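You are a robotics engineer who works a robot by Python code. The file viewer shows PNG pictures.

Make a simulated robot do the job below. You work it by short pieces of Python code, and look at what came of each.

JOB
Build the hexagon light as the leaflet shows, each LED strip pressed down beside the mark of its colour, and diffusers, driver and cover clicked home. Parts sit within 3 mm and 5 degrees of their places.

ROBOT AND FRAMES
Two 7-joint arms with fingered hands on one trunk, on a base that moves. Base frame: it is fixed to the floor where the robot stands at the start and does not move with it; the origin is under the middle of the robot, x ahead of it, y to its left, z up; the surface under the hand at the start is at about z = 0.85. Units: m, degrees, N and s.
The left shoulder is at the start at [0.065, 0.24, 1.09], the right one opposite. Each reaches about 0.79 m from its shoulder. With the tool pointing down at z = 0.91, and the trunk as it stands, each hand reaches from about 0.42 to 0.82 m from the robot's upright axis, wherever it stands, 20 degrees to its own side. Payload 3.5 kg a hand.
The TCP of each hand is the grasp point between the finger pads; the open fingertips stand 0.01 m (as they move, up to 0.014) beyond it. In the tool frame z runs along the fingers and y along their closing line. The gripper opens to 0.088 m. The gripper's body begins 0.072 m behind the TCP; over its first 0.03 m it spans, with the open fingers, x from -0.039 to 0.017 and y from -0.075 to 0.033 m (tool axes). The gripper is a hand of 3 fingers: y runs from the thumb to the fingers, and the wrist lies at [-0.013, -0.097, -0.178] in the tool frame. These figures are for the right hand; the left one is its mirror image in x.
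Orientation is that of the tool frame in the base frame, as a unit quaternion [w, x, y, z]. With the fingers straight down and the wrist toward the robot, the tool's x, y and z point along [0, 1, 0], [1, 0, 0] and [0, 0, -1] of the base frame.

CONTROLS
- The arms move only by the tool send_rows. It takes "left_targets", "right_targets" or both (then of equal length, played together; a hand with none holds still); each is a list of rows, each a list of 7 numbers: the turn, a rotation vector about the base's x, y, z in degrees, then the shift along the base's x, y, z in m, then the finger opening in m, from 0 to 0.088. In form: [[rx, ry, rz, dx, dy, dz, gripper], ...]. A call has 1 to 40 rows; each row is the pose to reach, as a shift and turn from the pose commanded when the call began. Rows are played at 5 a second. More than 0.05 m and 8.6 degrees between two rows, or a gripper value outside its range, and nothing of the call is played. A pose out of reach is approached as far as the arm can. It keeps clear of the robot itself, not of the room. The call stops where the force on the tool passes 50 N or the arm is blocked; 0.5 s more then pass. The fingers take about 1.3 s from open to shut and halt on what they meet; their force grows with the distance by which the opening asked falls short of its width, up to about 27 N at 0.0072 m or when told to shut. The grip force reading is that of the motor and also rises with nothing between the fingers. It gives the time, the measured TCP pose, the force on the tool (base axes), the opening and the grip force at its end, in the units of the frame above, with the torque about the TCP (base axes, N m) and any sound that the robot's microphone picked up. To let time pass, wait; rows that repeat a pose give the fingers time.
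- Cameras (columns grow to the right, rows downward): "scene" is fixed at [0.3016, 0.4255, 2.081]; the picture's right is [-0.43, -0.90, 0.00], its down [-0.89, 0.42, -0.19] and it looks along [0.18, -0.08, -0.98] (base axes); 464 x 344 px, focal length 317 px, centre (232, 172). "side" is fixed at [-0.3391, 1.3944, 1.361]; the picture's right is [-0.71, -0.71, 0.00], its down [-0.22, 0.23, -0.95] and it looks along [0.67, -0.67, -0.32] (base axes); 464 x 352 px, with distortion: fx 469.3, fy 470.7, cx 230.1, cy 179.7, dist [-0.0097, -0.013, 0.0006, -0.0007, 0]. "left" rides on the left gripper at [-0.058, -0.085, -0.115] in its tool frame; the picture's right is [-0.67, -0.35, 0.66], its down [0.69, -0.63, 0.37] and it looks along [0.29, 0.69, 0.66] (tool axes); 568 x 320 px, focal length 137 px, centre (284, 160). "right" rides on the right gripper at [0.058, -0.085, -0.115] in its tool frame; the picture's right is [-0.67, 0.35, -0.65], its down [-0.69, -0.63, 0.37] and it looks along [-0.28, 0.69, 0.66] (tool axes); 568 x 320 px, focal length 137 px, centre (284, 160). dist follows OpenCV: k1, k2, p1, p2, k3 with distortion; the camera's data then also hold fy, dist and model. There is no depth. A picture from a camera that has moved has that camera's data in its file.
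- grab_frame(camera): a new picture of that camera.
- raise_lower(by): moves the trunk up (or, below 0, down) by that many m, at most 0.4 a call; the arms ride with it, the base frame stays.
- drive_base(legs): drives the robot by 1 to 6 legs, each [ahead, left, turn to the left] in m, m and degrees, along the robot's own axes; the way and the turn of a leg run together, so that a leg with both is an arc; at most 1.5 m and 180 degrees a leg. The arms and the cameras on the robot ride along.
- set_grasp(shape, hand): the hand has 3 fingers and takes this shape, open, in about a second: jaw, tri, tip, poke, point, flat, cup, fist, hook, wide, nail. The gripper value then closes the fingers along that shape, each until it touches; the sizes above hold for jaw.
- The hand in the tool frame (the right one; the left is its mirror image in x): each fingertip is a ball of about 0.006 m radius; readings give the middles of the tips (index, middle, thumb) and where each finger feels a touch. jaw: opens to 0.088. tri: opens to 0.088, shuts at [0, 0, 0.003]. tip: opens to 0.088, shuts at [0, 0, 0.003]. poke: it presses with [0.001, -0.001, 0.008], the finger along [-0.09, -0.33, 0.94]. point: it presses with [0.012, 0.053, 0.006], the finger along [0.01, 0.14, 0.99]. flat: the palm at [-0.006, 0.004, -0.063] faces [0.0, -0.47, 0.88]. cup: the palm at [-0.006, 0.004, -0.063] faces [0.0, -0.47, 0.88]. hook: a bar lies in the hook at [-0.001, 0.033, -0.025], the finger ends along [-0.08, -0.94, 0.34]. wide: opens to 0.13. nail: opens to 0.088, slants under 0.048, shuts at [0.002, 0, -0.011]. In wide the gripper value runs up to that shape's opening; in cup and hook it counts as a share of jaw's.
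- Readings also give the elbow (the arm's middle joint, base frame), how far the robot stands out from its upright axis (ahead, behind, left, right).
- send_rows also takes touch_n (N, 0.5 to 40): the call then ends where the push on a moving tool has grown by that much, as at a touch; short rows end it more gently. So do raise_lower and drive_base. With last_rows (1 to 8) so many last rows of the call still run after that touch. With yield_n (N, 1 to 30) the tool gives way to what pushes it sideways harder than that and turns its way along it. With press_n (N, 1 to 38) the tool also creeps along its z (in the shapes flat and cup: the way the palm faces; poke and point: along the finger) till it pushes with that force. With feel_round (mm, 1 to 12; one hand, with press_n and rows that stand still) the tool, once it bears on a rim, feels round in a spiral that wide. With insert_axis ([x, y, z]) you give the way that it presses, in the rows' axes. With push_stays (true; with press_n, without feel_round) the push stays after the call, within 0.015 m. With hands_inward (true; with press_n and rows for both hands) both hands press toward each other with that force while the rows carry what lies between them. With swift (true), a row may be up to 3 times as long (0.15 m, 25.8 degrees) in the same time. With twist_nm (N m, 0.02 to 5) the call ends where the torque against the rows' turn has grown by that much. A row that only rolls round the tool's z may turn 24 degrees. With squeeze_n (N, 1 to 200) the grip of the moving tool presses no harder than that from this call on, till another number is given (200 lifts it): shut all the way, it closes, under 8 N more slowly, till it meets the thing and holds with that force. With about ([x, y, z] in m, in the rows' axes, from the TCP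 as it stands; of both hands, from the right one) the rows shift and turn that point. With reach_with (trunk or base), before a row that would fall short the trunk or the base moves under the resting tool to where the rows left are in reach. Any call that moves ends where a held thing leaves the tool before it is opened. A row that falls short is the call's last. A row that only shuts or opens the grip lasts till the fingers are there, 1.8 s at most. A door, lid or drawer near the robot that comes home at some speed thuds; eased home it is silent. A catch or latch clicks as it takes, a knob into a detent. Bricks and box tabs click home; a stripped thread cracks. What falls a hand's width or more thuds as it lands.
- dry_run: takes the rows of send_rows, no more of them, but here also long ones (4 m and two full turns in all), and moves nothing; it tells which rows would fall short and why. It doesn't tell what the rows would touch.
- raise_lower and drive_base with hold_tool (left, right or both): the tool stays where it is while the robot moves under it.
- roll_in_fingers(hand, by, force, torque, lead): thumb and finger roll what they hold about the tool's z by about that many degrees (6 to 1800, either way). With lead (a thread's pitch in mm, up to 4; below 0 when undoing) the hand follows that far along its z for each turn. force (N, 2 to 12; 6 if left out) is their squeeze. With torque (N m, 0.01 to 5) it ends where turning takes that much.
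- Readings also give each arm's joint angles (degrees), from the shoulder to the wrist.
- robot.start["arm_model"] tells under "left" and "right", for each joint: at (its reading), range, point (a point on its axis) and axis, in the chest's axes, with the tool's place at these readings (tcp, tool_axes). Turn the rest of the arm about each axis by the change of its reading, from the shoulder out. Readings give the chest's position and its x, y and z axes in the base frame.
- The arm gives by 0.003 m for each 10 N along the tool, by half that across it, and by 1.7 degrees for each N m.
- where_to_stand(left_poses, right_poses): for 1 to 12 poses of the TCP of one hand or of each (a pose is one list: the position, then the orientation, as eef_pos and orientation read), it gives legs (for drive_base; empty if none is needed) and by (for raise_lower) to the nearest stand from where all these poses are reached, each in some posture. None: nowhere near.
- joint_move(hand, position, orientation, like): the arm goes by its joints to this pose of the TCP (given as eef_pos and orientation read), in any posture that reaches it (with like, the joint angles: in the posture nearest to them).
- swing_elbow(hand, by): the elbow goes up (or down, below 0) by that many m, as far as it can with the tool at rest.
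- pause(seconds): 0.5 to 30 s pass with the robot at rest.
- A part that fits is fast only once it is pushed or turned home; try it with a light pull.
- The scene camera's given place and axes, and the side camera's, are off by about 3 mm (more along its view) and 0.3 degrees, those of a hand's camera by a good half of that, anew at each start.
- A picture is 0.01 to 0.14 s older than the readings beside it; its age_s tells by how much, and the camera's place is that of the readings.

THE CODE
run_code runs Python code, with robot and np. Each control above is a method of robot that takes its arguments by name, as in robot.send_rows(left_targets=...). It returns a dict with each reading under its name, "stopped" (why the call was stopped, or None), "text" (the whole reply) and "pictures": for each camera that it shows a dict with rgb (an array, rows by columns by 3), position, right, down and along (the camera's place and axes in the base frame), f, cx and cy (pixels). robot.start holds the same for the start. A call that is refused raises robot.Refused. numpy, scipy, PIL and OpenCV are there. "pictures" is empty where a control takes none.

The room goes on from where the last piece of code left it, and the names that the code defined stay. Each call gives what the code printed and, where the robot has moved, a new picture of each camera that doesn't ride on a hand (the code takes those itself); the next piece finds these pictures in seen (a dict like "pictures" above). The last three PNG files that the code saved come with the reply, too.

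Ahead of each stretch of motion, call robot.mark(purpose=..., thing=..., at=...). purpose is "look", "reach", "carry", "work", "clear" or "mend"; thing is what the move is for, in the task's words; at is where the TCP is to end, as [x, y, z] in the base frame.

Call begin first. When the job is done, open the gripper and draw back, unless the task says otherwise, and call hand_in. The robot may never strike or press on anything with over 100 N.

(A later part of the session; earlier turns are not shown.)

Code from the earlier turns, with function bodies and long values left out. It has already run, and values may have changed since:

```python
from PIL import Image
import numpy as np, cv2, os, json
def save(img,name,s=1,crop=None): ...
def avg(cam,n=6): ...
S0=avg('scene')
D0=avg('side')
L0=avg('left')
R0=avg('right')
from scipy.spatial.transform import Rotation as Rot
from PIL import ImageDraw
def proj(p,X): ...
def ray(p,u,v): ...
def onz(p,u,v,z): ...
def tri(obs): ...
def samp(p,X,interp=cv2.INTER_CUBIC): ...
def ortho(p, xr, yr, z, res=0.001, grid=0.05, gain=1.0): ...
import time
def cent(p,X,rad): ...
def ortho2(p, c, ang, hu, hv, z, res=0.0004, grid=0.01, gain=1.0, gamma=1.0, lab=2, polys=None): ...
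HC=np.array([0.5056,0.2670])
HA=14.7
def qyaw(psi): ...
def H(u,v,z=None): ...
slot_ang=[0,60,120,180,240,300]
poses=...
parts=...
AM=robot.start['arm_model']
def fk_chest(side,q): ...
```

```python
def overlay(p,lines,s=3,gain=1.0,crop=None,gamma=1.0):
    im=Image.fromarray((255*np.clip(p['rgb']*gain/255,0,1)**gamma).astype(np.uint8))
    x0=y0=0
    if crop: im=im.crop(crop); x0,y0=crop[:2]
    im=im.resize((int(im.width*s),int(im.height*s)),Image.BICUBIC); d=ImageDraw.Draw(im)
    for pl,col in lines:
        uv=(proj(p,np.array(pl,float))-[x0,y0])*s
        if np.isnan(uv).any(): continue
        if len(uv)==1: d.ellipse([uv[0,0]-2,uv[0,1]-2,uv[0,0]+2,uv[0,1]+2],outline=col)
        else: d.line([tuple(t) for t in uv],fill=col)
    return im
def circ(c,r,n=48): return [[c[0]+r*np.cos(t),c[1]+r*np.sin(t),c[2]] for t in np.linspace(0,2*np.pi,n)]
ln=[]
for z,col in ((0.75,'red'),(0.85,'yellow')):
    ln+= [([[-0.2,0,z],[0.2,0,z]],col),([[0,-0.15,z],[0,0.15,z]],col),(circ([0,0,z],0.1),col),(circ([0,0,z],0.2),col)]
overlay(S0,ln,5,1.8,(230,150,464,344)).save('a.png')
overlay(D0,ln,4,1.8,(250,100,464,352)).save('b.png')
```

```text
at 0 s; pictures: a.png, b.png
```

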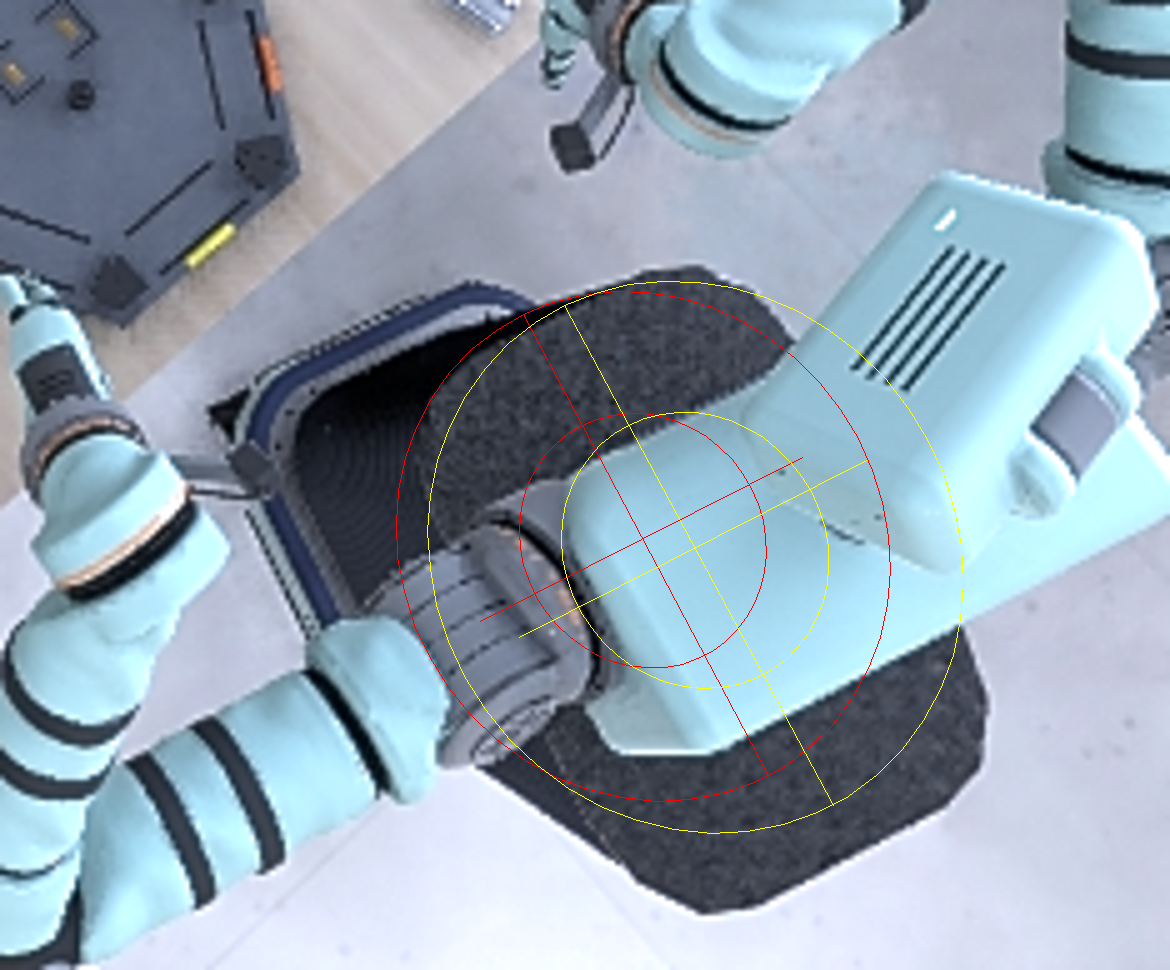

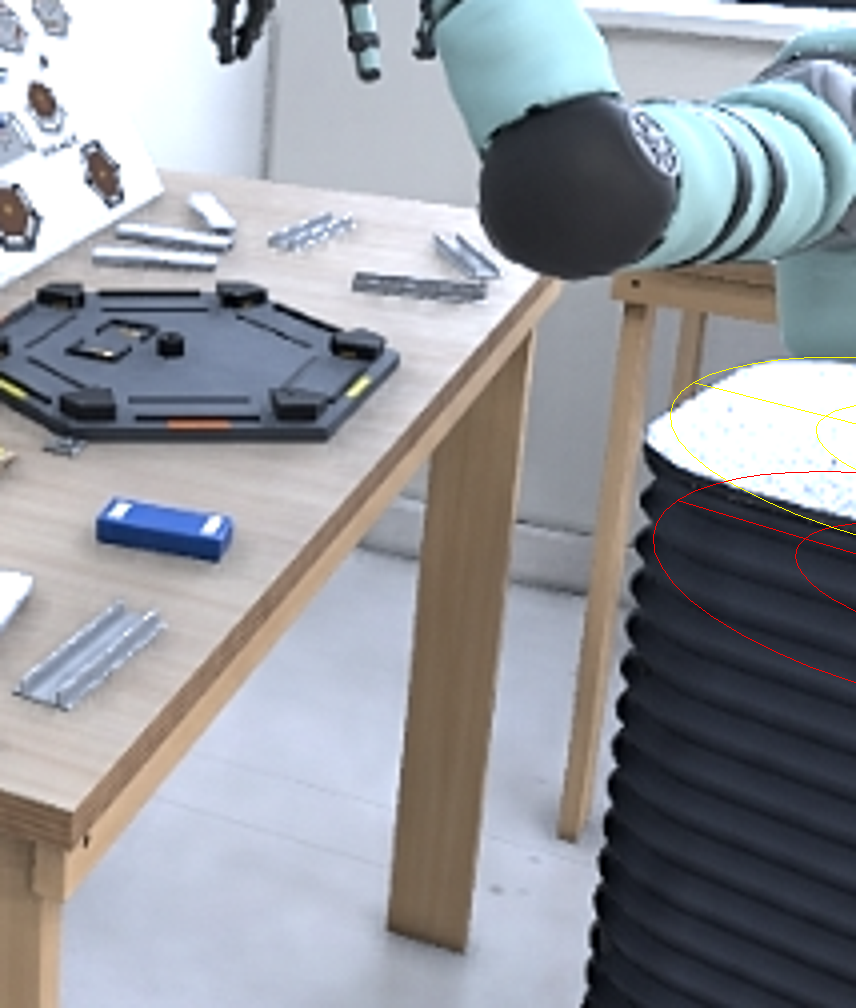

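```python
R0T=np.array([[0,1,0],[1,0,0],[0,0,-1]],float).T
def Rz(a):
    a=np.radians(a);c,s=np.cos(a),np.sin(a);return np.array([[c,-s,0],[s,c,0],[0,0,1.]])
def Rtool(psi): return Rz(psi)@R0T
_M={}
for sd in ('left','right'):
    m=AM[sd]; ax=np.array(m['axis']); ax/=np.linalg.norm(ax,axis=1)[:,None]
    K=np.array([[[0,-a[2],a[1]],[a[2],0,-a[0]],[-a[1],a[0],0]] for a in ax])
    U,_,Vt=np.linalg.svd(np.array(m['tool_axes']).T)
    _M[sd]=dict(p=np.array(m['point']),a=ax,K=K,K2=K@K,at=np.radians(m['at']),rg=np.radians(m['range']),tcp=np.array(m['tcp']),TA=U@Vt)
def fkb(sd,Q):
    m=_M[sd];n=len(Q);R=np.tile(np.eye(3),(n,1,1));t=np.zeros((n,3));P=[];A=[]
    for i in range(7):
        P.append(R@m['p'][i]+t);A.append(R@m['a'][i])
        th=(Q[:,i]-m['at'][i])[:,None,None]
        Ri=np.eye(3)+np.sin(th)*m['K'][i]+(1-np.cos(th))*m['K2'][i]
        t=np.einsum('nij,nj->ni',R,m['p'][i]-Ri@m['p'][i])+t;R=R@Ri
    return R@m['tcp']+t,R@m['TA'],np.stack(P,1),np.stack(A,1)
def ikb(sd,Pt,Rt,Q,it=60,mar=4):
    m=_M[sd];Q=Q.copy();lo=m['rg'][:,0]+np.radians(mar);hi=m['rg'][:,1]-np.radians(mar)
    for k in range(it):
        p,R,P,A=fkb(sd,Q)
        e=np.concatenate([Pt-p,0.2*Rot.from_matrix(Rt@R.transpose(0,2,1)).as_rotvec()],1)
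        J=np.concatenate([np.cross(A,p[:,None]-P),0.2*A],2).transpose(0,2,1)
        g=np.einsum('nij,ni->nj',J,e)
        blk=((Q<=lo+1e-6)&(g<0))|((Q>=hi-1e-6)&(g>0))
        J=J*(~blk)[:,None,:]
        dq=np.einsum('nji,nj->ni',J,np.linalg.solve(J@J.transpose(0,2,1)+3e-4*np.eye(6),e[...,None])[...,0])
        s=np.maximum(1,np.abs(dq).max(1)/0.4)[:,None]
        Q=np.clip(Q+dq/s,lo,hi)
    return Q,np.linalg.norm(e,axis=1),P
CH_R=Rz(0.1)@np.array(robot.start['chest axes']).T; CH_P=np.array([0.038,0.001,1.0944])
def to_chest(stand,u,v,z,psi):
    su,sv,sh,dz=stand
    Rr=Rz(sh); p=Rr.T@np.array([u-su,v-sv,z-dz])-CH_P
    return CH_R.T@p, CH_R.T@Rr.T@Rtool(psi)
rng=np.random.default_rng(0)
def reach(sd,stand,items,ns=12):
    Pt=[];Rt=[]
    for (u,v,z,psi) in items:
        p,R=to_chest(stand,u,v,z,psi);Pt+= [p]*ns;Rt+=[R]*ns
    m=_M[sd];Q=rng.uniform(m['rg'][:,0],m['rg'][:,1],(len(Pt),7))
    Q[::ns]=m['at']
    Q,e,P=ikb(sd,np.array(Pt),np.array(Rt),Q)
    e=e.reshape(-1,ns); return e.min(1),e[:,0],np.degrees(Q.reshape(-1,ns,7))
def show(sd,stand,names,slots=True):
    print(sd,stand)
    items=[];lab=[]
    for k in names:
        u,v,a=parts[k]
        for psi in ((a+90+180)%360-180,(a-90+180)%360-180): items.append((u,v,0.865 if k!='CV' else 0.9,psi));lab.append('%s/%d'%(k,psi))
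    if slots:
        for a in slot_ang:
            for psi in ((a+180)%360-180,a-180): items.append((0.1245*np.cos(np.radians(a)),0.1245*np.sin(np.radians(a)),0.875,psi));lab.append('s%d/%d'%(a,psi))
    e,e0,Q=reach(sd,stand,items)
    print('  '+'  '.join('%s:%s'%(l,'OK' if b<0.002 else 'ok' if a<0.002 else '%.0f'%(a*1000)) for l,a,b in zip(lab,e,e0)))
t=time.time()
for st in [(-0.45,0.0,0,0),(-0.45,0.05,0,0.0),(-0.45,0.05,0,0.1),(-0.45,0.05,-10,0),(-0.45,0.1,-20,0)]:
    show('left',st,['C4','C5','C6','Y1','Y3','D4','D5','D6','DR','CV'])
    show('right',st,['C1','C2','C3','D1','D2','D3'])
print(time.time()-t)
```

```text
left (-0.45, 0.0, 0, 0)
  C4/124:143  C4/-56:46  C5/112:91  C5/-67:44  C6/176:ok  C6/-3:OK  Y1/90:ok  Y1/-90:OK  Y3/90:ok  Y3/-90:OK  D4/9:OK  D4/-170:OK  D5/87:OK  D5/-93:ok  D6/97:103  D6/-82:157  DR/96:11  DR/-84:OK  CV/-180:117  CV/0:ok  s0/0:ok  s0/-180:27  s60/60:ok  s60/-120:ok  s120/120:ok  s120/-60:ok  s180/-180:ok  s180/0:ok  s240/-120:ok  s240/60:ok  s300/-60:ok  s300/120:27
right (-0.45, 0.0, 0, 0)
  C1/101:ok  C1/-78:2  C2/38:OK  C2/-142:OK  C3/169:ok  C3/-10:OK  D1/105:OK  D1/-74:OK  D2/90:OK  D2/-89:OK  D3/33:ok  D3/-146:OK  s0/0:OK  s0/-180:26  s60/60:OK  s60/-120:27  s120/120:OK  s120/-60:OK  s180/-180:OK  s180/0:OK  s240/-120:OK  s240/60:OK  s300/-60:OK  s300/120:OK
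left (-0.45, 0.05, 0, 0.0)
  C4/124:156  C4/-56:56  C5/112:100  C5/-67:46  C6/176:ok  C6/-3:7  Y1/90:9  Y1/-90:OK  Y3/90:ok  Y3/-90:OK  D4/9:OK  D4/-170:OK  D5/87:OK  D5/-93:OK  D6/97:94  D6/-82:139  DR/96:ok  DR/-84:OK  CV/-180:115  CV/0:ok  s0/0:ok  s0/-180:42  s60/60:ok  s60/-120:ok  s120/120:72  s120/-60:ok  s180/-180:ok  s180/0:ok  s240/-120:ok  s240/60:ok  s300/-60:ok  s300/120:52
right (-0.45, 0.05, 0, 0.0)
  C1/101:ok  C1/-78:3  C2/38:OK  C2/-142:OK  C3/169:ok  C3/-10:OK  D1/105:OK  D1/-74:OK  D2/90:OK  D2/-89:OK  D3/33:ok  D3/-146:OK  s0/0:OK  s0/-180:13  s60/60:OK  s60/-120:3  s120/120:OK  s120/-60:OK  s180/-180:OK  s180/0:16  s240/-120:OK  s240/60:OK  s300/-60:OK  s300/120:OK
left (-0.45, 0.05, 0, 0.1)
  C4/124:169  C4/-56:74  C5/112:112  C5/-67:57  C6/176:ok  C6/-3:OK  Y1/90:ok  Y1/-90:OK  Y3/90:ok  Y3/-90:OK  D4/9:OK  D4/-170:OK  D5/87:OK  D5/-93:OK  D6/97:106  D6/-82:151  DR/96:ok  DR/-84:OK  CV/-180:122  CV/0:ok  s0/0:ok  s0/-180:52  s60/60:ok  s60/-120:ok  s120/120:ok  s120/-60:ok  s180/-180:ok  s180/0:ok  s240/-120:ok  s240/60:ok  s300/-60:ok  s300/120:63
right (-0.45, 0.05, 0, 0.1)
  C1/101:ok  C1/-78:OK  C2/38:OK  C2/-142:OK  C3/169:ok  C3/-10:OK  D1/105:OK  D1/-74:OK  D2/90:OK  D2/-89:OK  D3/33:OK  D3/-146:11  s0/0:OK  s0/-180:25  s60/60:OK  s60/-120:15  s120/120:OK  s120/-60:OK  s180/-180:ok  s180/0:OK  s240/-120:OK  s240/60:OK  s300/-60:OK  s300/120:OK
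left (-0.45, 0.05, -10, 0)
  C4/124:127  C4/-56:23  C5/112:70  C5/-67:15  C6/176:OK  C6/-3:8  Y1/90:ok  Y1/-90:OK  Y3/90:OK  Y3/-90:OK  D4/9:OK  D4/-170:OK  D5/87:OK  D5/-93:OK  D6/97:70  D6/-82:122  DR/96:7  DR/-84:OK  CV/-180:87  CV/0:ok  s0/0:ok  s0/-180:10  s60/60:ok  s60/-120:ok  s120/120:ok  s120/-60:OK  s180/-180:OK  s180/0:ok  s240/-120:ok  s240/60:ok  s300/-60:ok  s300/120:22
right (-0.45, 0.05, -10, 0)
  C1/101:ok  C1/-78:OK  C2/38:OK  C2/-142:OK  C3/169:ok  C3/-10:OK  D1/105:OK  D1/-74:OK  D2/90:OK  D2/-89:OK  D3/33:ok  D3/-146:24  s0/0:OK  s0/-180:45  s60/60:ok  s60/-120:32  s120/120:OK  s120/-60:OK  s180/-180:OK  s180/0:OK  s240/-120:OK  s240/60:OK  s300/-60:OK  s300/120:OK
left (-0.45, 0.1, -20, 0)
  C4/124:112  C4/-56:4  C5/112:54  C5/-67:ok  C6/176:OK  C6/-3:31  Y1/90:ok  Y1/-90:OK  Y3/90:ok  Y3/-90:OK  D4/9:25  D4/-170:OK  D5/87:OK  D5/-93:OK  D6/97:39  D6/-82:96  DR/96:23  DR/-84:22  CV/-180:60  CV/0:OK  s0/0:ok  s0/-180:ok  s60/60:ok  s60/-120:OK  s120/120:ok  s120/-60:9  s180/-180:OK  s180/0:ok  s240/-120:ok  s240/60:ok  s300/-60:ok  s300/120:19
right (-0.45, 0.1, -20, 0)
  C1/101:ok  C1/-78:OK  C2/38:ok  C2/-142:OK  C3/169:26  C3/-10:OK  D1/105:26  D1/-74:OK  D2/90:39  D2/-89:OK  D3/33:7  D3/-146:63  s0/0:OK  s0/-180:69  s60/60:ok  s60/-120:41  s120/120:OK  s120/-60:OK  s180/-180:OK  s180/0:OK  s240/-120:OK  s240/60:OK  s300/-60:OK  s300/120:OK
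3.040195941925049
at 0 s; pictures: none, as the robot has not moved
```

```python
def q2R(q): return Rot.from_quat([q[1],q[2],q[3],q[0]]).as_matrix()
def R2q(R):
    q=Rot.from_matrix(R).as_quat(); return [float(q[3]),float(q[0]),float(q[1]),float(q[2])]
def hyp(stand,u,v,z,psi):
    su,sv,sh,dz=stand
    p=Rz(sh).T@np.array([u-su,v-sv,z-dz]); return p+np.array([-0.0045,0.001,0]),psi-sh
def dry_hyp(sd,stand,seq):
    p0=np.array(robot.start[sd+'_eef_pos']); rows=[];last=0
    for it in seq:
        p,psi=hyp(stand,*it)
        n=int(abs(psi-last)//90)+1
        pl=p0 if not rows else p0+rows[-1][3:6]
        for k in range(1,n+1):
            a=last+(psi-last)*k/n; pp=pl+(p-pl)*k/n
            rows.append([0,0,float(a),*map(float,pp-p0),0.04])
        last=psi
    r=robot.dry_run(**{sd+'_targets':rows}); return r
r=dry_hyp('left',(-0.45,0.05,-20,0),[(0.323,0.002,0.95,-56),(0.323,0.002,0.86,-56)])
print(r.keys());print(r['text'])
r=dry_hyp('left',(-0.45,0.05,0,0),[(0.323,0.002,0.95,-56),(0.323,0.002,0.86,-56)])
print(r['text'])
r=dry_hyp('left',(-0.45,0.05,0,0),[(0.1245,0.0,0.95,0),(0.1245,0.0,0.875,0)])
print(r['text'])
```

```text
dict_keys(['stopped', 'text', 'every row is in reach', 'left fingertips at the last pose, as now bent (base frame)', 'pictures'])
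every row is in reach
left fingertips at the last pose, as now bent (base frame): [[0.774, 0.186, 0.86], [0.783, 0.197, 0.859], [0.697, 0.248, 0.861]]
left hand would fall short: row 1, 2 (row 1: the arm is stretched; short by 0.075 m and 6.0 degrees; no clear posture reaches the last pose from here; it does with the base 0.1 m ahead and 0.0 to the left and the trunk moved by -0.15; with reach_with the robot looks for a place from which the rows are in reach)
left fingertips at the last pose, as now bent (base frame): [[0.791, -0.092, 0.86], [0.803, -0.085, 0.859], [0.74, -0.007, 0.861]]
left hand would fall short: row 1, 2 (row 1: the arm would meet the other arm; short by 0.136 m and 0.0 degrees; the last pose is in reach with the trunk moved by 0.05 m; with reach_with the robot looks for a place from which the rows are in reach)
left fingertips at the last pose, as now bent (base frame): [[0.618, -0.055, 0.875], [0.619, -0.041, 0.874], [0.519, -0.05, 0.876]]
at 0 s; pictures: scene, side
```

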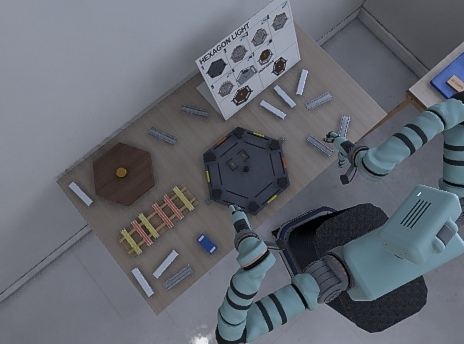

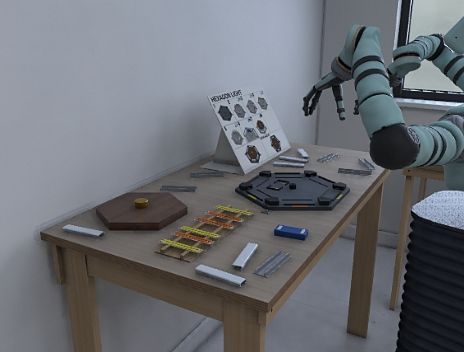

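```python
def margin(sd,Qd):
    rg=np.degrees(_M[sd]['rg']); mm=np.minimum(Qd-rg[:,0],rg[:,1]-Qd); return mm
def reach2(sd,stand,items,ns=24,fam=True):
    Pt=[];Rt=[]
    for (u,v,z,psi) in items:
        p,R=to_chest(stand,u,v,z,psi);Pt+= [p]*ns;Rt+=[R]*ns
    m=_M[sd];Q=rng.uniform(m['rg'][:,0],m['rg'][:,1],(len(Pt),7))
    sg=-1 if sd=='left' else 1
    if fam:
        Q[:,5]=sg*np.radians(rng.uniform(60,130,len(Q))); Q[:,4]=-sg*np.radians(rng.uniform(60,150,len(Q))); Q[:,2]=-sg*np.radians(rng.uniform(0,120,len(Q)))
    Q,e,P=ikb(sd,np.array(Pt),np.array(Rt),Q,it=40,mar=2)
    Qd=np.degrees(Q); mg=margin(sd,Qd); mg[:,3]=np.minimum((Qd[:,3]-15),144-Qd[:,3]); mg=mg.min(1)
    el=P[:,3]@CH_R.T+CH_P+[0,0,stand[3]]
    good=(e<0.002)&(el[:,2]>0.98)
    for f in (0,0.5,1):
        pt=P[:,3]*(1-f)+P[:,5]*f
        good&=~((pt[:,0]<0.17)&(np.abs(pt[:,1])<0.2))
    if fam: good&=(Qd[:,5]*sg>0)
    sc=np.where(good,mg,-99).reshape(-1,ns); j=sc.argmax(1); I=np.arange(len(j))
    return sc.max(1),Qd.reshape(-1,ns,7)[I,j],el.reshape(-1,ns,3)[I,j]
# yaw map in robot frame
psis=list(range(-180,180,20))
for sd in ('left',):
  for dz in (0,0.1):
    print(sd,dz,'      ',' '.join('%4d'%p for p in psis))
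    for x in (0.33,0.42,0.52,0.62,0.72):
        for y in (-0.1,0.05,0.2,0.4,0.55):
            sc,Q,el=reach2(sd,(0,0,0,dz),[(x,y,0.87,p) for p in psis])
            print('x%.2f y%5.2f  '%(x,y),' '.join('%4d'%s if s>-99 else '   .' for s in sc))
```

```text
left 0        -180 -160 -140 -120 -100  -80  -60  -40  -20    0   20   40   60   80  100  120  140  160
x0.33 y-0.10     13   25   35   36   28    .   17    .   20    2    2    .    2    6    .    .    .    2
x0.33 y 0.05      7    .   25   18   10    .    .    .    .    .    3   10    2   12    2    3    2    4
x0.33 y 0.20      2    7   15   15    9    8    2    .    .    .    .    .    .    2    8    2    8    2
x0.33 y 0.40      3    2    .    3   10   21   23    2    9    2    .    .    .    .    3   10    4    7
x0.33 y 0.55     31    2    .    .    .    8   20   33   38   29   22   18   14   19    6   27   30   30
x0.42 y-0.10      8   20   28    3   46   38    2   30   32   20    3    2    2   12    .    .    .    .
x0.42 y 0.05      2    2   13   33    2    2    .    .    .   11    2    5    8   11    8    2    .    .
x0.42 y 0.20      .    2    9    .   29   22   14   11    8    5    .    .    4    2    2    2    2    2
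x0.42 y 0.40      5    .    .    2   10   23   35   30   22   17   14   13   14    3    4    2    3    9
x0.42 y 0.55      2    .    .    .    .   13   15   28   47   42   28   28   32   30   27    6   26    2
x0.52 y-0.10      .    .   16   34   41   48   50   42    .   38   23    8    2    4    .    .    .    .
x0.52 y 0.05      .    5    4   28   35    .   38   33   30   30   24    2    2    2    .    2    .    .
x0.52 y 0.20      .    .    6    .   30    2   37   30   24    .    .   12    2    2    2    5    2    .
x0.52 y 0.40      .    .    .    2   10   25   34   49   40   34   30   30   27    2    2    9   16   17
x0.52 y 0.55      .    .    .    .    .    0   30   46   53   59   52   49    7   38   30    2   39   14
x0.62 y-0.10      .    .    .    .    .   24   34   42   41   32   25    5    .    .    .    .    .    .
x0.62 y 0.05      .    .    .    .   31   48   60   59   55   54    .   27    6    9    .    .    .    .
x0.62 y 0.20      .    .    .    8   33   45   55    3   50    3   48   35   11    5    9   13    .    .
x0.62 y 0.40      .    .    .    .    .   11   36   52   63   58   15   55   37   21    3   27    .    .
x0.62 y 0.55      .    .    .    .    .    .    .    .   26   43   50   52   36   40   23    .    .    .
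x0.72 y-0.10      .    .    .    .    .    .    .    .    .    .    .    .    .    .    .    .    .    .
x0.72 y 0.05      .    .    .    .    .    .    .   25   34   35   27   -3    .    .    .    .    .    .
x0.72 y 0.20      .    .    .    .    .    .   -3   32   43   48   47   38   20    .    .    .    .    .
x0.72 y 0.40      .    .    .    .    .    .    .    .   18   33   38   35   23    .    .    .    .    .
x0.72 y 0.55      .    .    .    .    .    .    .    .    .    .    .    .    .    .    .    .    .    .
left 0.1        -180 -160 -140 -120 -100  -80  -60  -40  -20    0   20   40   60   80  100  120  140  160
x0.33 y-0.10     25   32   37   43    4   29   25    .   27   11    6    9   16    2   14    2    2    2
x0.33 y 0.05     23   31   32   25   18   11    .    .    .    2    2   18   25    2    .    9    6   19
x0.33 y 0.20      5   19   27   22   17   11    5    .    .    .    .    .    4    6    4   21    6   18
x0.33 y 0.40      9   15   16   20   26   35   29   22   16    9    5    3    4    2    2    2   14   19
x0.33 y 0.55     23   14   10   10   15   24   34   48   43   35   29   25   23   25   10   16   22   24
x0.42 y-0.10     20   28   24   41   49   45   40   37   38   30    8    8   18    2   11    7    6   13
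x0.42 y 0.05     17   25   34   46   37   29   23   19   17   19    .    2    2    2    5    2   13    2
x0.42 y 0.20     11   18   24   34   36    .   20   15   11    9    2    2    2    2    2   20    7    7
x0.42 y 0.40      9   11   12   18   25    2   43   35   27   22   18   17   19    2   17    2    2   24
x0.42 y 0.55      2    9    5   13   20   31   41   54   55   47   41   20   36   36   18   23   29   35
x0.52 y-0.10      .    .    .   17   32   40   43   45   37   36   26    9    3    .    .    .    .    .
x0.52 y 0.05     17   23   35   43   45   51   46   39    .   38   34   13    2    2   20   14   15   13
x0.52 y 0.20     11   15   23   34   46   53   44   36   31   28   30   27    .   15   23   12    9   12
x0.52 y 0.40      6   12   14   21   29   44   54   55   46   40   37   37   40   15    3   17   18    4
x0.52 y 0.55      .    .    .    .    .    .   17   39   53   63   58   55   57   49   32   39   23    .
x0.62 y-0.10      .    .    .    .    .   -2   28   32   30   24   16    .    .    .    .    .    .    .
x0.62 y 0.05      .    .    .    .   16   39   49   54   51   50   44   33   21    8    .    .    .    .
x0.62 y 0.20      .    .    .    .   20   40   54   63   57   53   55   49   31   17   13    .    .    .
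x0.62 y 0.40      .    .    .    .    .    .   26   44   56   63   61   61   52   42   35    9    .    .
x0.62 y 0.55      .    .    .    .    .    .    .    .    9   33   42   45   41   31   -3    .    .    .
x0.72 y-0.10      .    .    .    .    .    .    .    .    .    .    .    .    .    .    .    .    .    .
x0.72 y 0.05      .    .    .    .    .    .    .    4   21   22    8    .    .    .    .    .    .    .
x0.72 y 0.20      .    .    .    .    .    .    .   18   33   38   36   26    .    .    .    .    .    .
x0.72 y 0.40      .    .    .    .    .    .    .    .    .   20   27   23   -3    .    .    .    .    .
x0.72 y 0.55      .    .    .    .    .    .    .    .    .    .    .    .    .    .    .    .    .    .
at 0 s; pictures: none, as the robot has not moved
```

```python
def ikn(sd,Pt,Rt,Q,it=60):
    m=_M[sd];Q=Q.copy();lo=m['rg'][:,0]+0.02;hi=m['rg'][:,1]-0.02
    for k in range(it):
        p,R,P,A=fkb(sd,Q)
        e=np.concatenate([Pt-p,0.2*Rot.from_matrix(Rt@R.transpose(0,2,1)).as_rotvec()],1)
        J=np.concatenate([np.cross(A,p[:,None]-P),0.2*A],2).transpose(0,2,1)
        g=np.exp(-(Q-lo)/0.25)-np.exp(-(hi-Q)/0.25); g[:,3]=0
        # elbow not low, not inside
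        el=P[:,3]; Je=np.cross(A[:,:3],el[:,None]-P[:,:3]); ez=el@CH_R[2]
        g[:,:3]+=(Je@CH_R[2])*(3*np.clip(np.exp(-(ez+0.10)/0.05),0,3))[:,None]
        Ji=J.transpose(0,2,1)@np.linalg.inv(J@J.transpose(0,2,1)+2e-4*np.eye(6))
        g=g*0.25*(k<it-6)
        dq=np.einsum('nij,nj->ni',Ji,e-np.einsum('nij,nj->ni',J,g))+g
        s=np.maximum(1,np.abs(dq).max(1)/0.3)[:,None]
        Q=np.clip(Q+dq/s,lo,hi)
    return Q,np.linalg.norm(e,axis=1),P
def canon(sd,psi):
    sg=1 if sd=='left' else -1
    return None
# canonical posture
for sd in ('left','right'):
    sg=1 if sd=='left' else -1
    p,R=to_chest((0,0,0,0.05),0.56,0.2*sg,0.88,-25*sg)
    Q,e,P=ikn(sd,p[None],R[None],_M[sd]['at'][None],120); print(sd,np.round(np.degrees(Q)),e,P[0,3]@CH_R.T+CH_P)
    _M[sd]['can']=Q[0]
def evalst(sd,stands,items):
    Pt=[];Rt=[]
    for st in stands:
        for it in items:
            p,R=to_chest(st,*it);Pt.append(p);Rt.append(R)
    Pt=np.array(Pt);Rt=np.array(Rt)
    Q,e,P=ikn(sd,Pt,Rt,np.tile(_M[sd]['can'],(len(Pt),1)),45)
    Qd=np.degrees(Q);mg=margin(sd,Qd);mg[:,3]=np.minimum(Qd[:,3]-15,(144-Qd[:,3])*1.5);mg=mg.min(1)
    mg=np.where(e<0.002,mg,-e*1000-15)
    return mg.reshape(len(stands),len(items)),Qd.reshape(len(stands),len(items),7)
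def SL(a,psi,z=0.875): return (0.1245*np.cos(np.radians(a)),0.1245*np.sin(np.radians(a)),z,psi)
def PT(k,psi,z=0.86): return (parts[k][0],parts[k][1],z,psi)
IT={'left':{'C4':PT('C4',-56),'C5':PT('C5',-67),'C6':PT('C6',-3.5),'Y1':PT('Y1',-90),'Y3':PT('Y3',-90),'D4':PT('D4',10),'D5':PT('D5',-93),'D6':PT('D6',-83),'D6b':PT('D6',97),'DR':PT('DR',-84),'CV':PT('CV',0,0.9),'CVb':PT('CV',-20,0.9),
  's0':SL(0,0),'s60':SL(60,-120),'s60b':SL(60,60),'s120':SL(120,-60),'s180':SL(180,0),'s240':SL(240,-120),'s240b':SL(240,60),'s300':SL(300,-60),'sD':(0.05,0,0.88,0),'sC':(0,0,0.91,0),'sCb':(0,0,0.91,-60)},
 'right':{'C1':PT('C1',101.5),'C2':PT('C2',38),'C3':PT('C3',-10),'D1':PT('D1',105),'D1b':PT('D1',-75),'D2':PT('D2',90),'D3':PT('D3',34),'s0':SL(0,0),'s60':SL(60,60),'s120':SL(120,-60),'s120b':SL(120,120),'s180':SL(180,0),'s240':SL(240,60),'s300':SL(300,-60),'s300b':SL(300,120)}}
stands=[(u,v,h,dz) for u in (-0.45,-0.48,-0.52,-0.56) for v in np.round(np.arange(-0.15,0.46,0.075),3) for h in (10,0,-10,-20,-30,-40) for dz in (0,0.06,0.12,0.18)]
t=time.time()
MG={sd:evalst(sd,stands,list(IT[sd].values()))[0] for sd in IT}
print(time.time()-t)
def best(Ls,Rs,n=4,filt=None):
    cols=[MG['left'][:,list(IT['left']).index(k)] for k in Ls]+[MG['right'][:,list(IT['right']).index(k)] for k in Rs]
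    M=np.stack(cols,1); sc=M.min(1)
    if filt: sc=np.where([filt(s) for s in stands],sc,-999)
    print(Ls,Rs)
    for i in np.argsort(-sc)[:n]: print('   ',[float(x) for x in stands[i]],np.round(M[i]).astype(int))
best(['C6','s180'],['C1','C2','C3','s0','s60','s240'])
best(['C6','s120'],['C1','C2','C3','s180','s60','s240'])
best(['C4','C5','s0','s300'],[])
best(['Y1','Y3','s0','s60','s120','s180','s240','s300'],[])
best(['C4','C5','Y1','Y3','s0','s60','s120','s180','s240','s300'],[])
best(['D6','s300'],[]);best(['D6','s60'],[]);best(['D6b','s60b'],[])
best(['D4','D5','DR','sD','s120','s180'],['D1','D2','D3','s60','s240','s0'])
best(['Y1','Y3','s0','s60','s120','s180','s240','s300','D4','D5','DR','sD'],['D1','D2','D3','s60','s240','s0'])
best(['DR','sD','CV','sC'],[])
best(['D4','D5','DR','sD','s120','s180','CV','sC'],['D1','D2','D3','s60','s240','s0'])
```

```text
left [[-65. 146.  54.  99.  71. -22.  65.]] [0.0660095] [0.27551336 0.42632578 1.193319  ]
right [[  99.   70. -105.  108. -132.   37. -133.]] [2.5010215e-10] [ 0.31433562 -0.44116986  1.15029836]
17.399191856384277
['C6', 's180'] ['C1', 'C2', 'C3', 's0', 's60', 's240']
    [-0.48, -0.15, 0.0, 0.06] [  26 -107  -29    2    2   21  -84   18]
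    [-0.45, -0.15, 0.0, 0.06] [  23 -151  -25  -54  -33   24  -20   11]
    [-0.48, -0.15, 10.0, 0.06] [  17 -155  -90  -41  -32   36   10    9]
    [-0.45, -0.15, -10.0, 0.06] [  11 -159    4    3    3    5 -141   21]
['C6', 's120'] ['C1', 'C2', 'C3', 's180', 's60', 's240']
    [-0.45, -0.15, 0.0, 0.06] [ 23   9 -25 -54 -33  19 -20  11]
    [-0.45, -0.075, 0.0, 0.12] [  5 -63 -52  17 -45  19  21   3]
    [-0.45, 0.0, -10.0, 0.12] [  5 -65 -51  10   8  11   3  16]
    [-0.45, -0.15, 0.0, 0.12] [ 14   2   7   4 -71  13 -41   3]
['C4', 'C5', 's0', 's300'] []
    [-0.45, -0.15, -40.0, 0.0] [-140  -21   14   12]
    [-0.45, 0.075, -40.0, 0.0] [-132 -164    4  -25]
    [-0.45, 0.0, -40.0, 0.0] [-126 -173   17   11]
    [-0.45, 0.15, -40.0, 0.0] [-182 -164  -70 -111]
['Y1', 'Y3', 's0', 's60', 's120', 's180', 's240', 's300'] []
    [-0.52, 0.075, -40.0, 0.0] [ 24  10   3 -57 -48 -60 -23 -32]
    [-0.56, 0.0, -40.0, 0.06] [ 37 -65   5   5  16 -61 -18   1]
    [-0.52, 0.0, -30.0, 0.0] [ 18 -24 -22 -90   4 -74 -40 -50]
    [-0.56, 0.075, -40.0, 0.06] [ 16  -4 -55   2  13 -69 -89 -94]
['C4', 'C5', 'Y1', 'Y3', 's0', 's60', 's120', 's180', 's240', 's300'] []
    [-0.45, 0.075, -40.0, 0.0] [-132 -164   23    8    4   11 -173 -126  -34  -25]
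    [-0.45, 0.0, -40.0, 0.0] [-126 -173   21    3   17   17 -141 -171    2   11]
    [-0.45, 0.15, -40.0, 0.0] [-182 -164   28   13  -70    1 -139 -137 -120 -111]
    [-0.45, 0.075, -40.0, 0.06] [-208 -151   23   13  -30   19 -135 -154 -101  -64]
['D6', 's300'] []
    [-0.45, 0.15, -40.0, 0.0] [-103 -111]
    [-0.45, 0.075, -40.0, 0.0] [-138  -25]
    [-0.48, 0.075, -40.0, 0.0] [-166  -26]
    [-0.45, 0.0, -40.0, 0.0] [-178   11]
['D6', 's60'] []
    [-0.45, 0.15, -40.0, 0.0] [-103    1]
    [-0.45, 0.075, -40.0, 0.0] [-138   11]
    [-0.48, 0.075, -40.0, 0.0] [-166  -30]
    [-0.45, 0.0, -40.0, 0.0] [-178   17]
['D6b', 's60b'] []
    [-0.45, -0.075, -40.0, 0.0] [-113  -75]
    [-0.45, -0.075, -40.0, 0.06] [-120  -79]
    [-0.45, -0.15, -40.0, 0.0] [-162    1]
    [-0.45, -0.15, -40.0, 0.06] [-169    2]
['D4', 'D5', 'DR', 'sD', 's120', 's180'] ['D1', 'D2', 'D3', 's60', 's240', 's0']
    [-0.45, -0.075, 10.0, 0.18] [-182 -391 -151 -392 -212 -380    8   11   23   31  -61   22]
    [-0.45, -0.15, 10.0, 0.0] [  32 -380  -61 -171    9 -121 -393 -360  -45   20   12   36]
    [-0.45, -0.15, 10.0, 0.06] [  11 -265    7 -212  -39 -166 -409 -375    4   25    3   33]
    [-0.48, -0.075, 10.0, 0.18] [-195 -417 -171 -407 -239 -372   11   13   19   28  -33   25]
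['Y1', 'Y3', 's0', 's60', 's120', 's180', 's240', 's300', 'D4', 'D5', 'DR', 'sD'] ['D1', 'D2', 'D3', 's60', 's240', 's0']
    [-0.45, -0.15, 10.0, 0.0] [-227 -411 -240 -246    9 -121 -214 -253   32 -380  -61 -171 -393 -360
  -45   20   12   36]
    [-0.48, -0.15, 10.0, 0.0] [-266 -430 -270 -286    6 -102 -236 -279   16 -363  -85 -196 -434 -393
  -72    8   20   38]
    [-0.45, -0.075, 10.0, 0.0] [-198 -370 -311 -260  -29 -217 -284 -324   44 -272   16 -254 -435 -418
 -144   30  -24   30]
    [-0.45, -0.15, 0.0, 0.0] [-178 -408 -131 -161   24 -124 -132 -155   29 -386   14  -75 -445 -391
  -55  -20   23   29]
['DR', 'sD', 'CV', 'sC'] []
    [-0.52, 0.0, -40.0, 0.06] [ 9 10 28 10]
    [-0.52, 0.0, -40.0, 0.0] [10 18 30  6]
    [-0.52, 0.075, -40.0, 0.0] [10  4  6  6]
    [-0.48, 0.075, -40.0, 0.0] [ 4  4 41  4]
['D4', 'D5', 'DR', 'sD', 's120', 's180', 'CV', 'sC'] ['D1', 'D2', 'D3', 's60', 's240', 's0']
    [-0.45, -0.15, 10.0, 0.0] [  32 -380  -61 -171    9 -121 -433 -121 -393 -360  -45   20   12   36]
    [-0.45, -0.075, 10.0, 0.0] [  44 -272   16 -254  -29 -217 -321 -209 -435 -418 -144   30  -24   30]
    [-0.48, -0.15, 10.0, 0.0] [  16 -363  -85 -196    6 -102 -444 -141 -434 -393  -72    8   20   38]
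    [-0.45, -0.15, 0.0, 0.0] [  29 -386   14  -75   24 -124 -335  -38 -445 -391  -55  -20   23   29]
at 0 s; pictures: none, as the robot has not moved
```

```python
def iks(sd,Pt,Rt,sw,Q,it=25):
    # sw: swivel angle (deg): 0 = elbow straight down, 90 = outward, 180 = up
    m=_M[sd];sg=1 if sd=='left' else -1;Q=Q.copy()
    wt=m['TA'].T@(m['p'][5]-m['tcp']); W=Pt+Rt@wt; S=np.array([0.037,0.237*sg,0.01])
    n=W-S;n/=np.linalg.norm(n,axis=1)[:,None]; dn=-CH_R[2]; a=dn-(n@dn)[:,None]*n;a/=np.linalg.norm(a,axis=1)[:,None]
    b=np.cross(n,a)*sg
    s=np.radians(sw)[:,None]; nn=-np.sin(s)*a+np.cos(s)*b; dd=np.cos(s)*a+np.sin(s)*b
    for k in range(it):
        p,R,P,A=fkb(sd,Q); el=P[:,3]-S
        ang=np.arctan2(np.sum(el*nn,1),np.sum(el*dd,1)); rad=np.hypot(np.sum(el*nn,1),np.sum(el*dd,1))
        e=np.concatenate([Pt-p,0.2*Rot.from_matrix(Rt@R.transpose(0,2,1)).as_rotvec(),(-0.3*ang*rad)[:,None]],1)
        tt=np.cross(n,el);tt/=np.linalg.norm(tt,axis=1)[:,None];tt*=sg
        Je=np.sum(np.cross(A,P[:,3][:,None]-P)*tt[:,None],2);Je[:,3:]=0
        J=np.concatenate([np.cross(A,p[:,None]-P),0.2*A,0.3*Je[...,None]],2).transpose(0,2,1)
        dq=np.linalg.solve(J.transpose(0,2,1)@J+(2e-3 if k<8 else 5e-5)*np.eye(7),np.einsum('nij,ni->nj',J,e)[...,None])[...,0]
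        Q=Q+dq/np.maximum(1,np.abs(dq).max(1)/0.5)[:,None]
        Q[:,3]=np.maximum(Q[:,3],0.2)
    return Q,np.linalg.norm(e[:,:6],axis=1),P
def wrapq(sd,Qd):
    mid=np.degrees(_M[sd]['rg']).mean(1); return (Qd-mid+180)%360-180+mid
for sd in ('left','right'):
    sg=1 if sd=='left' else -1
    p,R=to_chest((0,0,0,0.05),0.56,0.2*sg,0.88,-25*sg)
    sw=np.arange(20,171,20.);n=len(sw)
    Q,e,P=iks(sd,np.tile(p,(n,1)),np.tile(R,(n,1,1)),sw,np.tile(_M[sd]['at'],(n,1)),60)
    for i in range(n): print(sd,sw[i],np.round(wrapq(sd,np.degrees(Q[i]))),round(e[i],4),np.round(P[i,3]@CH_R.T+CH_P,2))
```

```text
left 20.0 [  38.   20.   -0.  106.   66. -113.   33.] 0.0 [0.25 0.32 0.85]
left 40.0 [  40.   36.  -13.  106.   71. -100.   40.] 0.0 [0.25 0.39 0.88]
left 60.0 [ 46.  51. -28. 107.  74. -85.  46.] 0.0 [0.26 0.43 0.94]
left 80.0 [ 57.  63. -48. 107.  74. -69.  51.] 0.0 [0.28 0.46 1.01]
left 100.0 [-104.  149.  105.   97.   75.  -49.   49.] 0.0 [0.28 0.44 1.09]
left 120.0 [-80. 150.  73.  97.  76. -33.  56.] 0.0 [0.29 0.42 1.15]
left 140.0 [-60. 157.  46.  98.  69. -16.  69.] 0.0 [0.31 0.38 1.2 ]
left 160.0 [-49. 169.  26.  99. -19.  -6. 165.] 0.0 [0.32 0.32 1.24]
right 20.0 [ 38.  20.   0. 106. 172. 113. 138.] 0.0 [ 0.25 -0.32  0.85]
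right 40.0 [  40.   36.  -13.  106. -171.  100.  158.] 0.0 [ 0.26 -0.38  0.88]
right 60.0 [  45.   51.  -28.  107. -156.   85.  177.] 0.0 [ 0.27 -0.43  0.94]
right 80.0 [  57.   63.  -48.  107. -144.   69. -167.] 0.0 [ 0.28 -0.46  1.01]
right 100.0 [  77.   70.  -76.  108. -135.   52. -150.] 0.0 [ 0.3  -0.46  1.09]
right 120.0 [ 101.   70. -108.  108. -132.   36. -131.] 0.0 [ 0.32 -0.44  1.16]
right 140.0 [ 119.   62. -135.  107. -142.   20. -101.] 0.0 [ 0.33 -0.39  1.21]
right 160.0 [ 130.   48. -154.  107.  166.   14.  -33.] 0.0 [ 0.35 -0.32  1.25]
at 0 s; pictures: none, as the robot has not moved
```

```python
CAN={'A':np.radians([57,63,-48,107,74,-69,51]),'B':np.radians([57,63,-48,107,-144,69,-167])}
SW=np.array([50,65,80,95,110,130.])
def evalp(sd,Pt,Rt,fam='A',dz=None):
    n=len(Pt);k=len(SW)
    Q,e,P=iks(sd,np.repeat(Pt,k,0),np.repeat(Rt,k,0),np.tile(SW,n),np.tile(CAN[fam],(n*k,1)),20)
    Qd=wrapq(sd,np.degrees(Q));mg=margin(sd,Qd);mg[:,3]=np.minimum(Qd[:,3]-15,(144-Qd[:,3])*1.5);mg=mg.min(1)
    mg=np.where(e<0.002,mg,-e*1000-15)
    ez=(P[:,3]@CH_R.T+CH_P)[:,2]+(0 if dz is None else np.repeat(dz,k))
    mg=np.where(ez<0.97,np.minimum(mg,-5),mg)
    mg=np.where((Qd[:,5]<0)==(fam=='A'),mg,np.minimum(mg,-3))
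    mg=mg.reshape(n,k);j=mg.argmax(1)
    return mg.max(1),Qd.reshape(n,k,7)[np.arange(n),j],SW[j]
def evalst(sd,stands,items,fam='A'):
    Pt=[];Rt=[];dz=[]
    for st in stands:
        for it in items:
            p,R=to_chest(st,*it);Pt.append(p);Rt.append(R);dz.append(st[3])
    mg,Q,sw=evalp(sd,np.array(Pt),np.array(Rt),fam,np.array(dz))
    return mg.reshape(len(stands),len(items)),Q.reshape(len(stands),len(items),7),sw.reshape(len(stands),len(items))
stands=[(u,v,h,dz) for u in (-0.45,-0.49,-0.54) for v in np.round(np.arange(-0.15,0.46,0.075),3) for h in (10,0,-10,-20,-30,-40) for dz in (0,0.07,0.14)]
t=time.time()
MG={sd:evalst(sd,stands,list(IT[sd].values()))[0] for sd in IT}
print(time.time()-t)
def allbest():
    best(['C6','s180'],['C1','C2','C3','s0','s60','s240'])
    best(['C6','s120'],['C1','C2','C3','s180','s60','s240'])
    best(['C4','C5','s0','s300'],[])
    best(['Y1','Y3','s0','s60','s120','s180','s240','s300'],[])
    best(['C4','C5','Y1','Y3','s0','s60','s120','s180','s240','s300'],[])
    best(['D6','s300'],[]);best(['D6','s60'],[]);best(['D6b','s60b'],[])
    best(['D4','D5','DR','sD','s120','s180'],['D1','D2','D3','s60','s240','s0'])
    best(['Y1','Y3','s0','s60','s120','s180','s240','s300','D4','D5','DR','sD'],['D1','D2','D3','s60','s240','s0'])
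    best(['DR','sD','CV','sC'],[])
    best(['D4','D5','DR','sD','s120','s180','CV','sC'],['D1','D2','D3','s60','s240','s0'])
allbest()
```

```text
29.77534818649292
['C6', 's180'] ['C1', 'C2', 'C3', 's0', 's60', 's240']
    [-0.54, 0.0, 10.0, 0.14] [55 40 42 54 75 56 52 43]
    [-0.54, -0.075, 10.0, 0.14] [74 43 50 39 63 41 33 47]
    [-0.54, 0.075, 0.0, 0.14] [33 36 37 62 63 50 47 56]
    [-0.54, 0.0, 10.0, 0.07] [44 38 32 45 64 63 58 32]
['C6', 's120'] ['C1', 'C2', 'C3', 's180', 's60', 's240']
    [-0.54, 0.0, 10.0, 0.14] [55 65 42 54 75 32 52 43]
    [-0.54, -0.075, 10.0, 0.14] [74 70 50 39 63 31 33 47]
    [-0.54, 0.0, 0.0, 0.14] [49 56 43 60 74 41 31 56]
    [-0.49, 0.0, 0.0, 0.14] [40 40 44 49 67 31 41 40]
['C4', 'C5', 's0', 's300'] []
    [-0.45, 0.075, -30.0, 0.0] [38 39 37 48]
    [-0.45, 0.15, -40.0, 0.07] [38 45 35 57]
    [-0.45, 0.075, -40.0, 0.07] [47 43 34 39]
    [-0.45, 0.075, -40.0, 0.14] [37 32 45 50]
['Y1', 'Y3', 's0', 's60', 's120', 's180', 's240', 's300'] []
    [-0.54, 0.15, -20.0, 0.14] [58 33 41 40 42 25 38 32]
    [-0.49, 0.15, -10.0, 0.14] [61 43 33 43 42 23 26 26]
    [-0.45, 0.075, 0.0, 0.14] [56 31 36 44 34 20 29 30]
    [-0.49, 0.075, -10.0, 0.14] [55 24 49 48 32 19 41 43]
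['C4', 'C5', 'Y1', 'Y3', 's0', 's60', 's120', 's180', 's240', 's300'] []
    [-0.45, 0.075, -30.0, 0.14] [14 18 53 34 52 48  4 18 60 64]
    [-0.45, 0.15, -40.0, 0.14] [25 34 50 35 45 53  2 24 64 67]
    [-0.45, 0.0, -30.0, 0.14] [27  5 46  9 45 41  4  1 44 49]
    [-0.45, 0.075, -40.0, 0.14] [37 32 50 30 45 46 -2  9 46 50]
['D6', 's300'] []
    [-0.45, 0.375, -40.0, 0.0] [ 1 27]
    [-0.45, 0.375, -40.0, 0.07] [-23  18]
    [-0.45, 0.375, -40.0, 0.14] [-36 -22]
    [-0.45, 0.3, -40.0, 0.07] [-39  54]
['D6', 's60'] []
    [-0.45, 0.45, -40.0, 0.0] [21 53]
    [-0.45, 0.45, -40.0, 0.07] [ 8 48]
    [-0.45, 0.375, -40.0, 0.0] [ 1 48]
    [-0.45, 0.45, -30.0, 0.0] [-19  32]
['D6b', 's60b'] []
    [-0.45, 0.3, -40.0, 0.0] [20 22]
    [-0.45, 0.225, -40.0, 0.0] [19 25]
    [-0.45, 0.3, -40.0, 0.07] [17 25]
    [-0.45, 0.375, -40.0, 0.07] [16 18]
['D4', 'D5', 'DR', 'sD', 's120', 's180'] ['D1', 'D2', 'D3', 's60', 's240', 's0']
    [-0.45, 0.0, 0.0, 0.14] [40 26 40 50 29 21 34 27 51 45 28 50]
    [-0.45, 0.075, 10.0, 0.14] [33 34 41 26 47 24 38 23 40 64 20 62]
    [-0.45, 0.0, 10.0, 0.14] [46 25 49 40 41 31 43 42 58 59 18 58]
    [-0.49, 0.0, 10.0, 0.07] [44 21 44 42 43 26 36 35 55 62 17 64]
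['Y1', 'Y3', 's0', 's60', 's120', 's180', 's240', 's300', 'D4', 'D5', 'DR', 'sD'] ['D1', 'D2', 'D3', 's60', 's240', 's0']
    [-0.45, 0.075, 10.0, 0.07] [50 27 25 35 36 13 19 19 20 22 28 30 30 34 50 55  8 51]
    [-0.45, 0.0, -10.0, 0.07] [41 26 56 35  5  6 54 63 25 14 24 39 22 15 48 34 29 39]
    [-0.45, 0.075, 10.0, 0.14] [51  5 19 28 47 24 13 12 33 34 41 26 38 23 40 64 20 62]
    [-0.45, 0.075, 10.0, 0.0] [38 26 30 35 29 10 23 23 13 11 20 35 18 25 54 49  3 46]
['DR', 'sD', 'CV', 'sC'] []
    [-0.45, 0.0, -10.0, 0.14] [35 50 32 33]
    [-0.49, 0.075, -20.0, 0.14] [28 49 37 34]
    [-0.54, 0.15, -30.0, 0.14] [27 52 30 37]
    [-0.54, 0.075, -40.0, 0.14] [35 48 27 31]
['D4', 'D5', 'DR', 'sD', 's120', 's180', 'CV', 'sC'] ['D1', 'D2', 'D3', 's60', 's240', 's0']
    [-0.45, 0.0, -10.0, 0.07] [25 14 24 39  5  6 41 23 22 15 48 34 29 39]
    [-0.45, 0.075, 0.0, 0.0] [ 7  8 10 42 15  2 36 30 23 29 48 65 10 62]
    [-0.45, 0.15, 10.0, 0.0] [ 2 17 16 20 42 17  0 23 14 13 29 40 13 40]
    [-0.45, 0.0, -10.0, 0.0] [19  1 12 34 -3 -3 44 19 31 26 53 38 22 44]
at 0 s; pictures: none, as the robot has not moved
```

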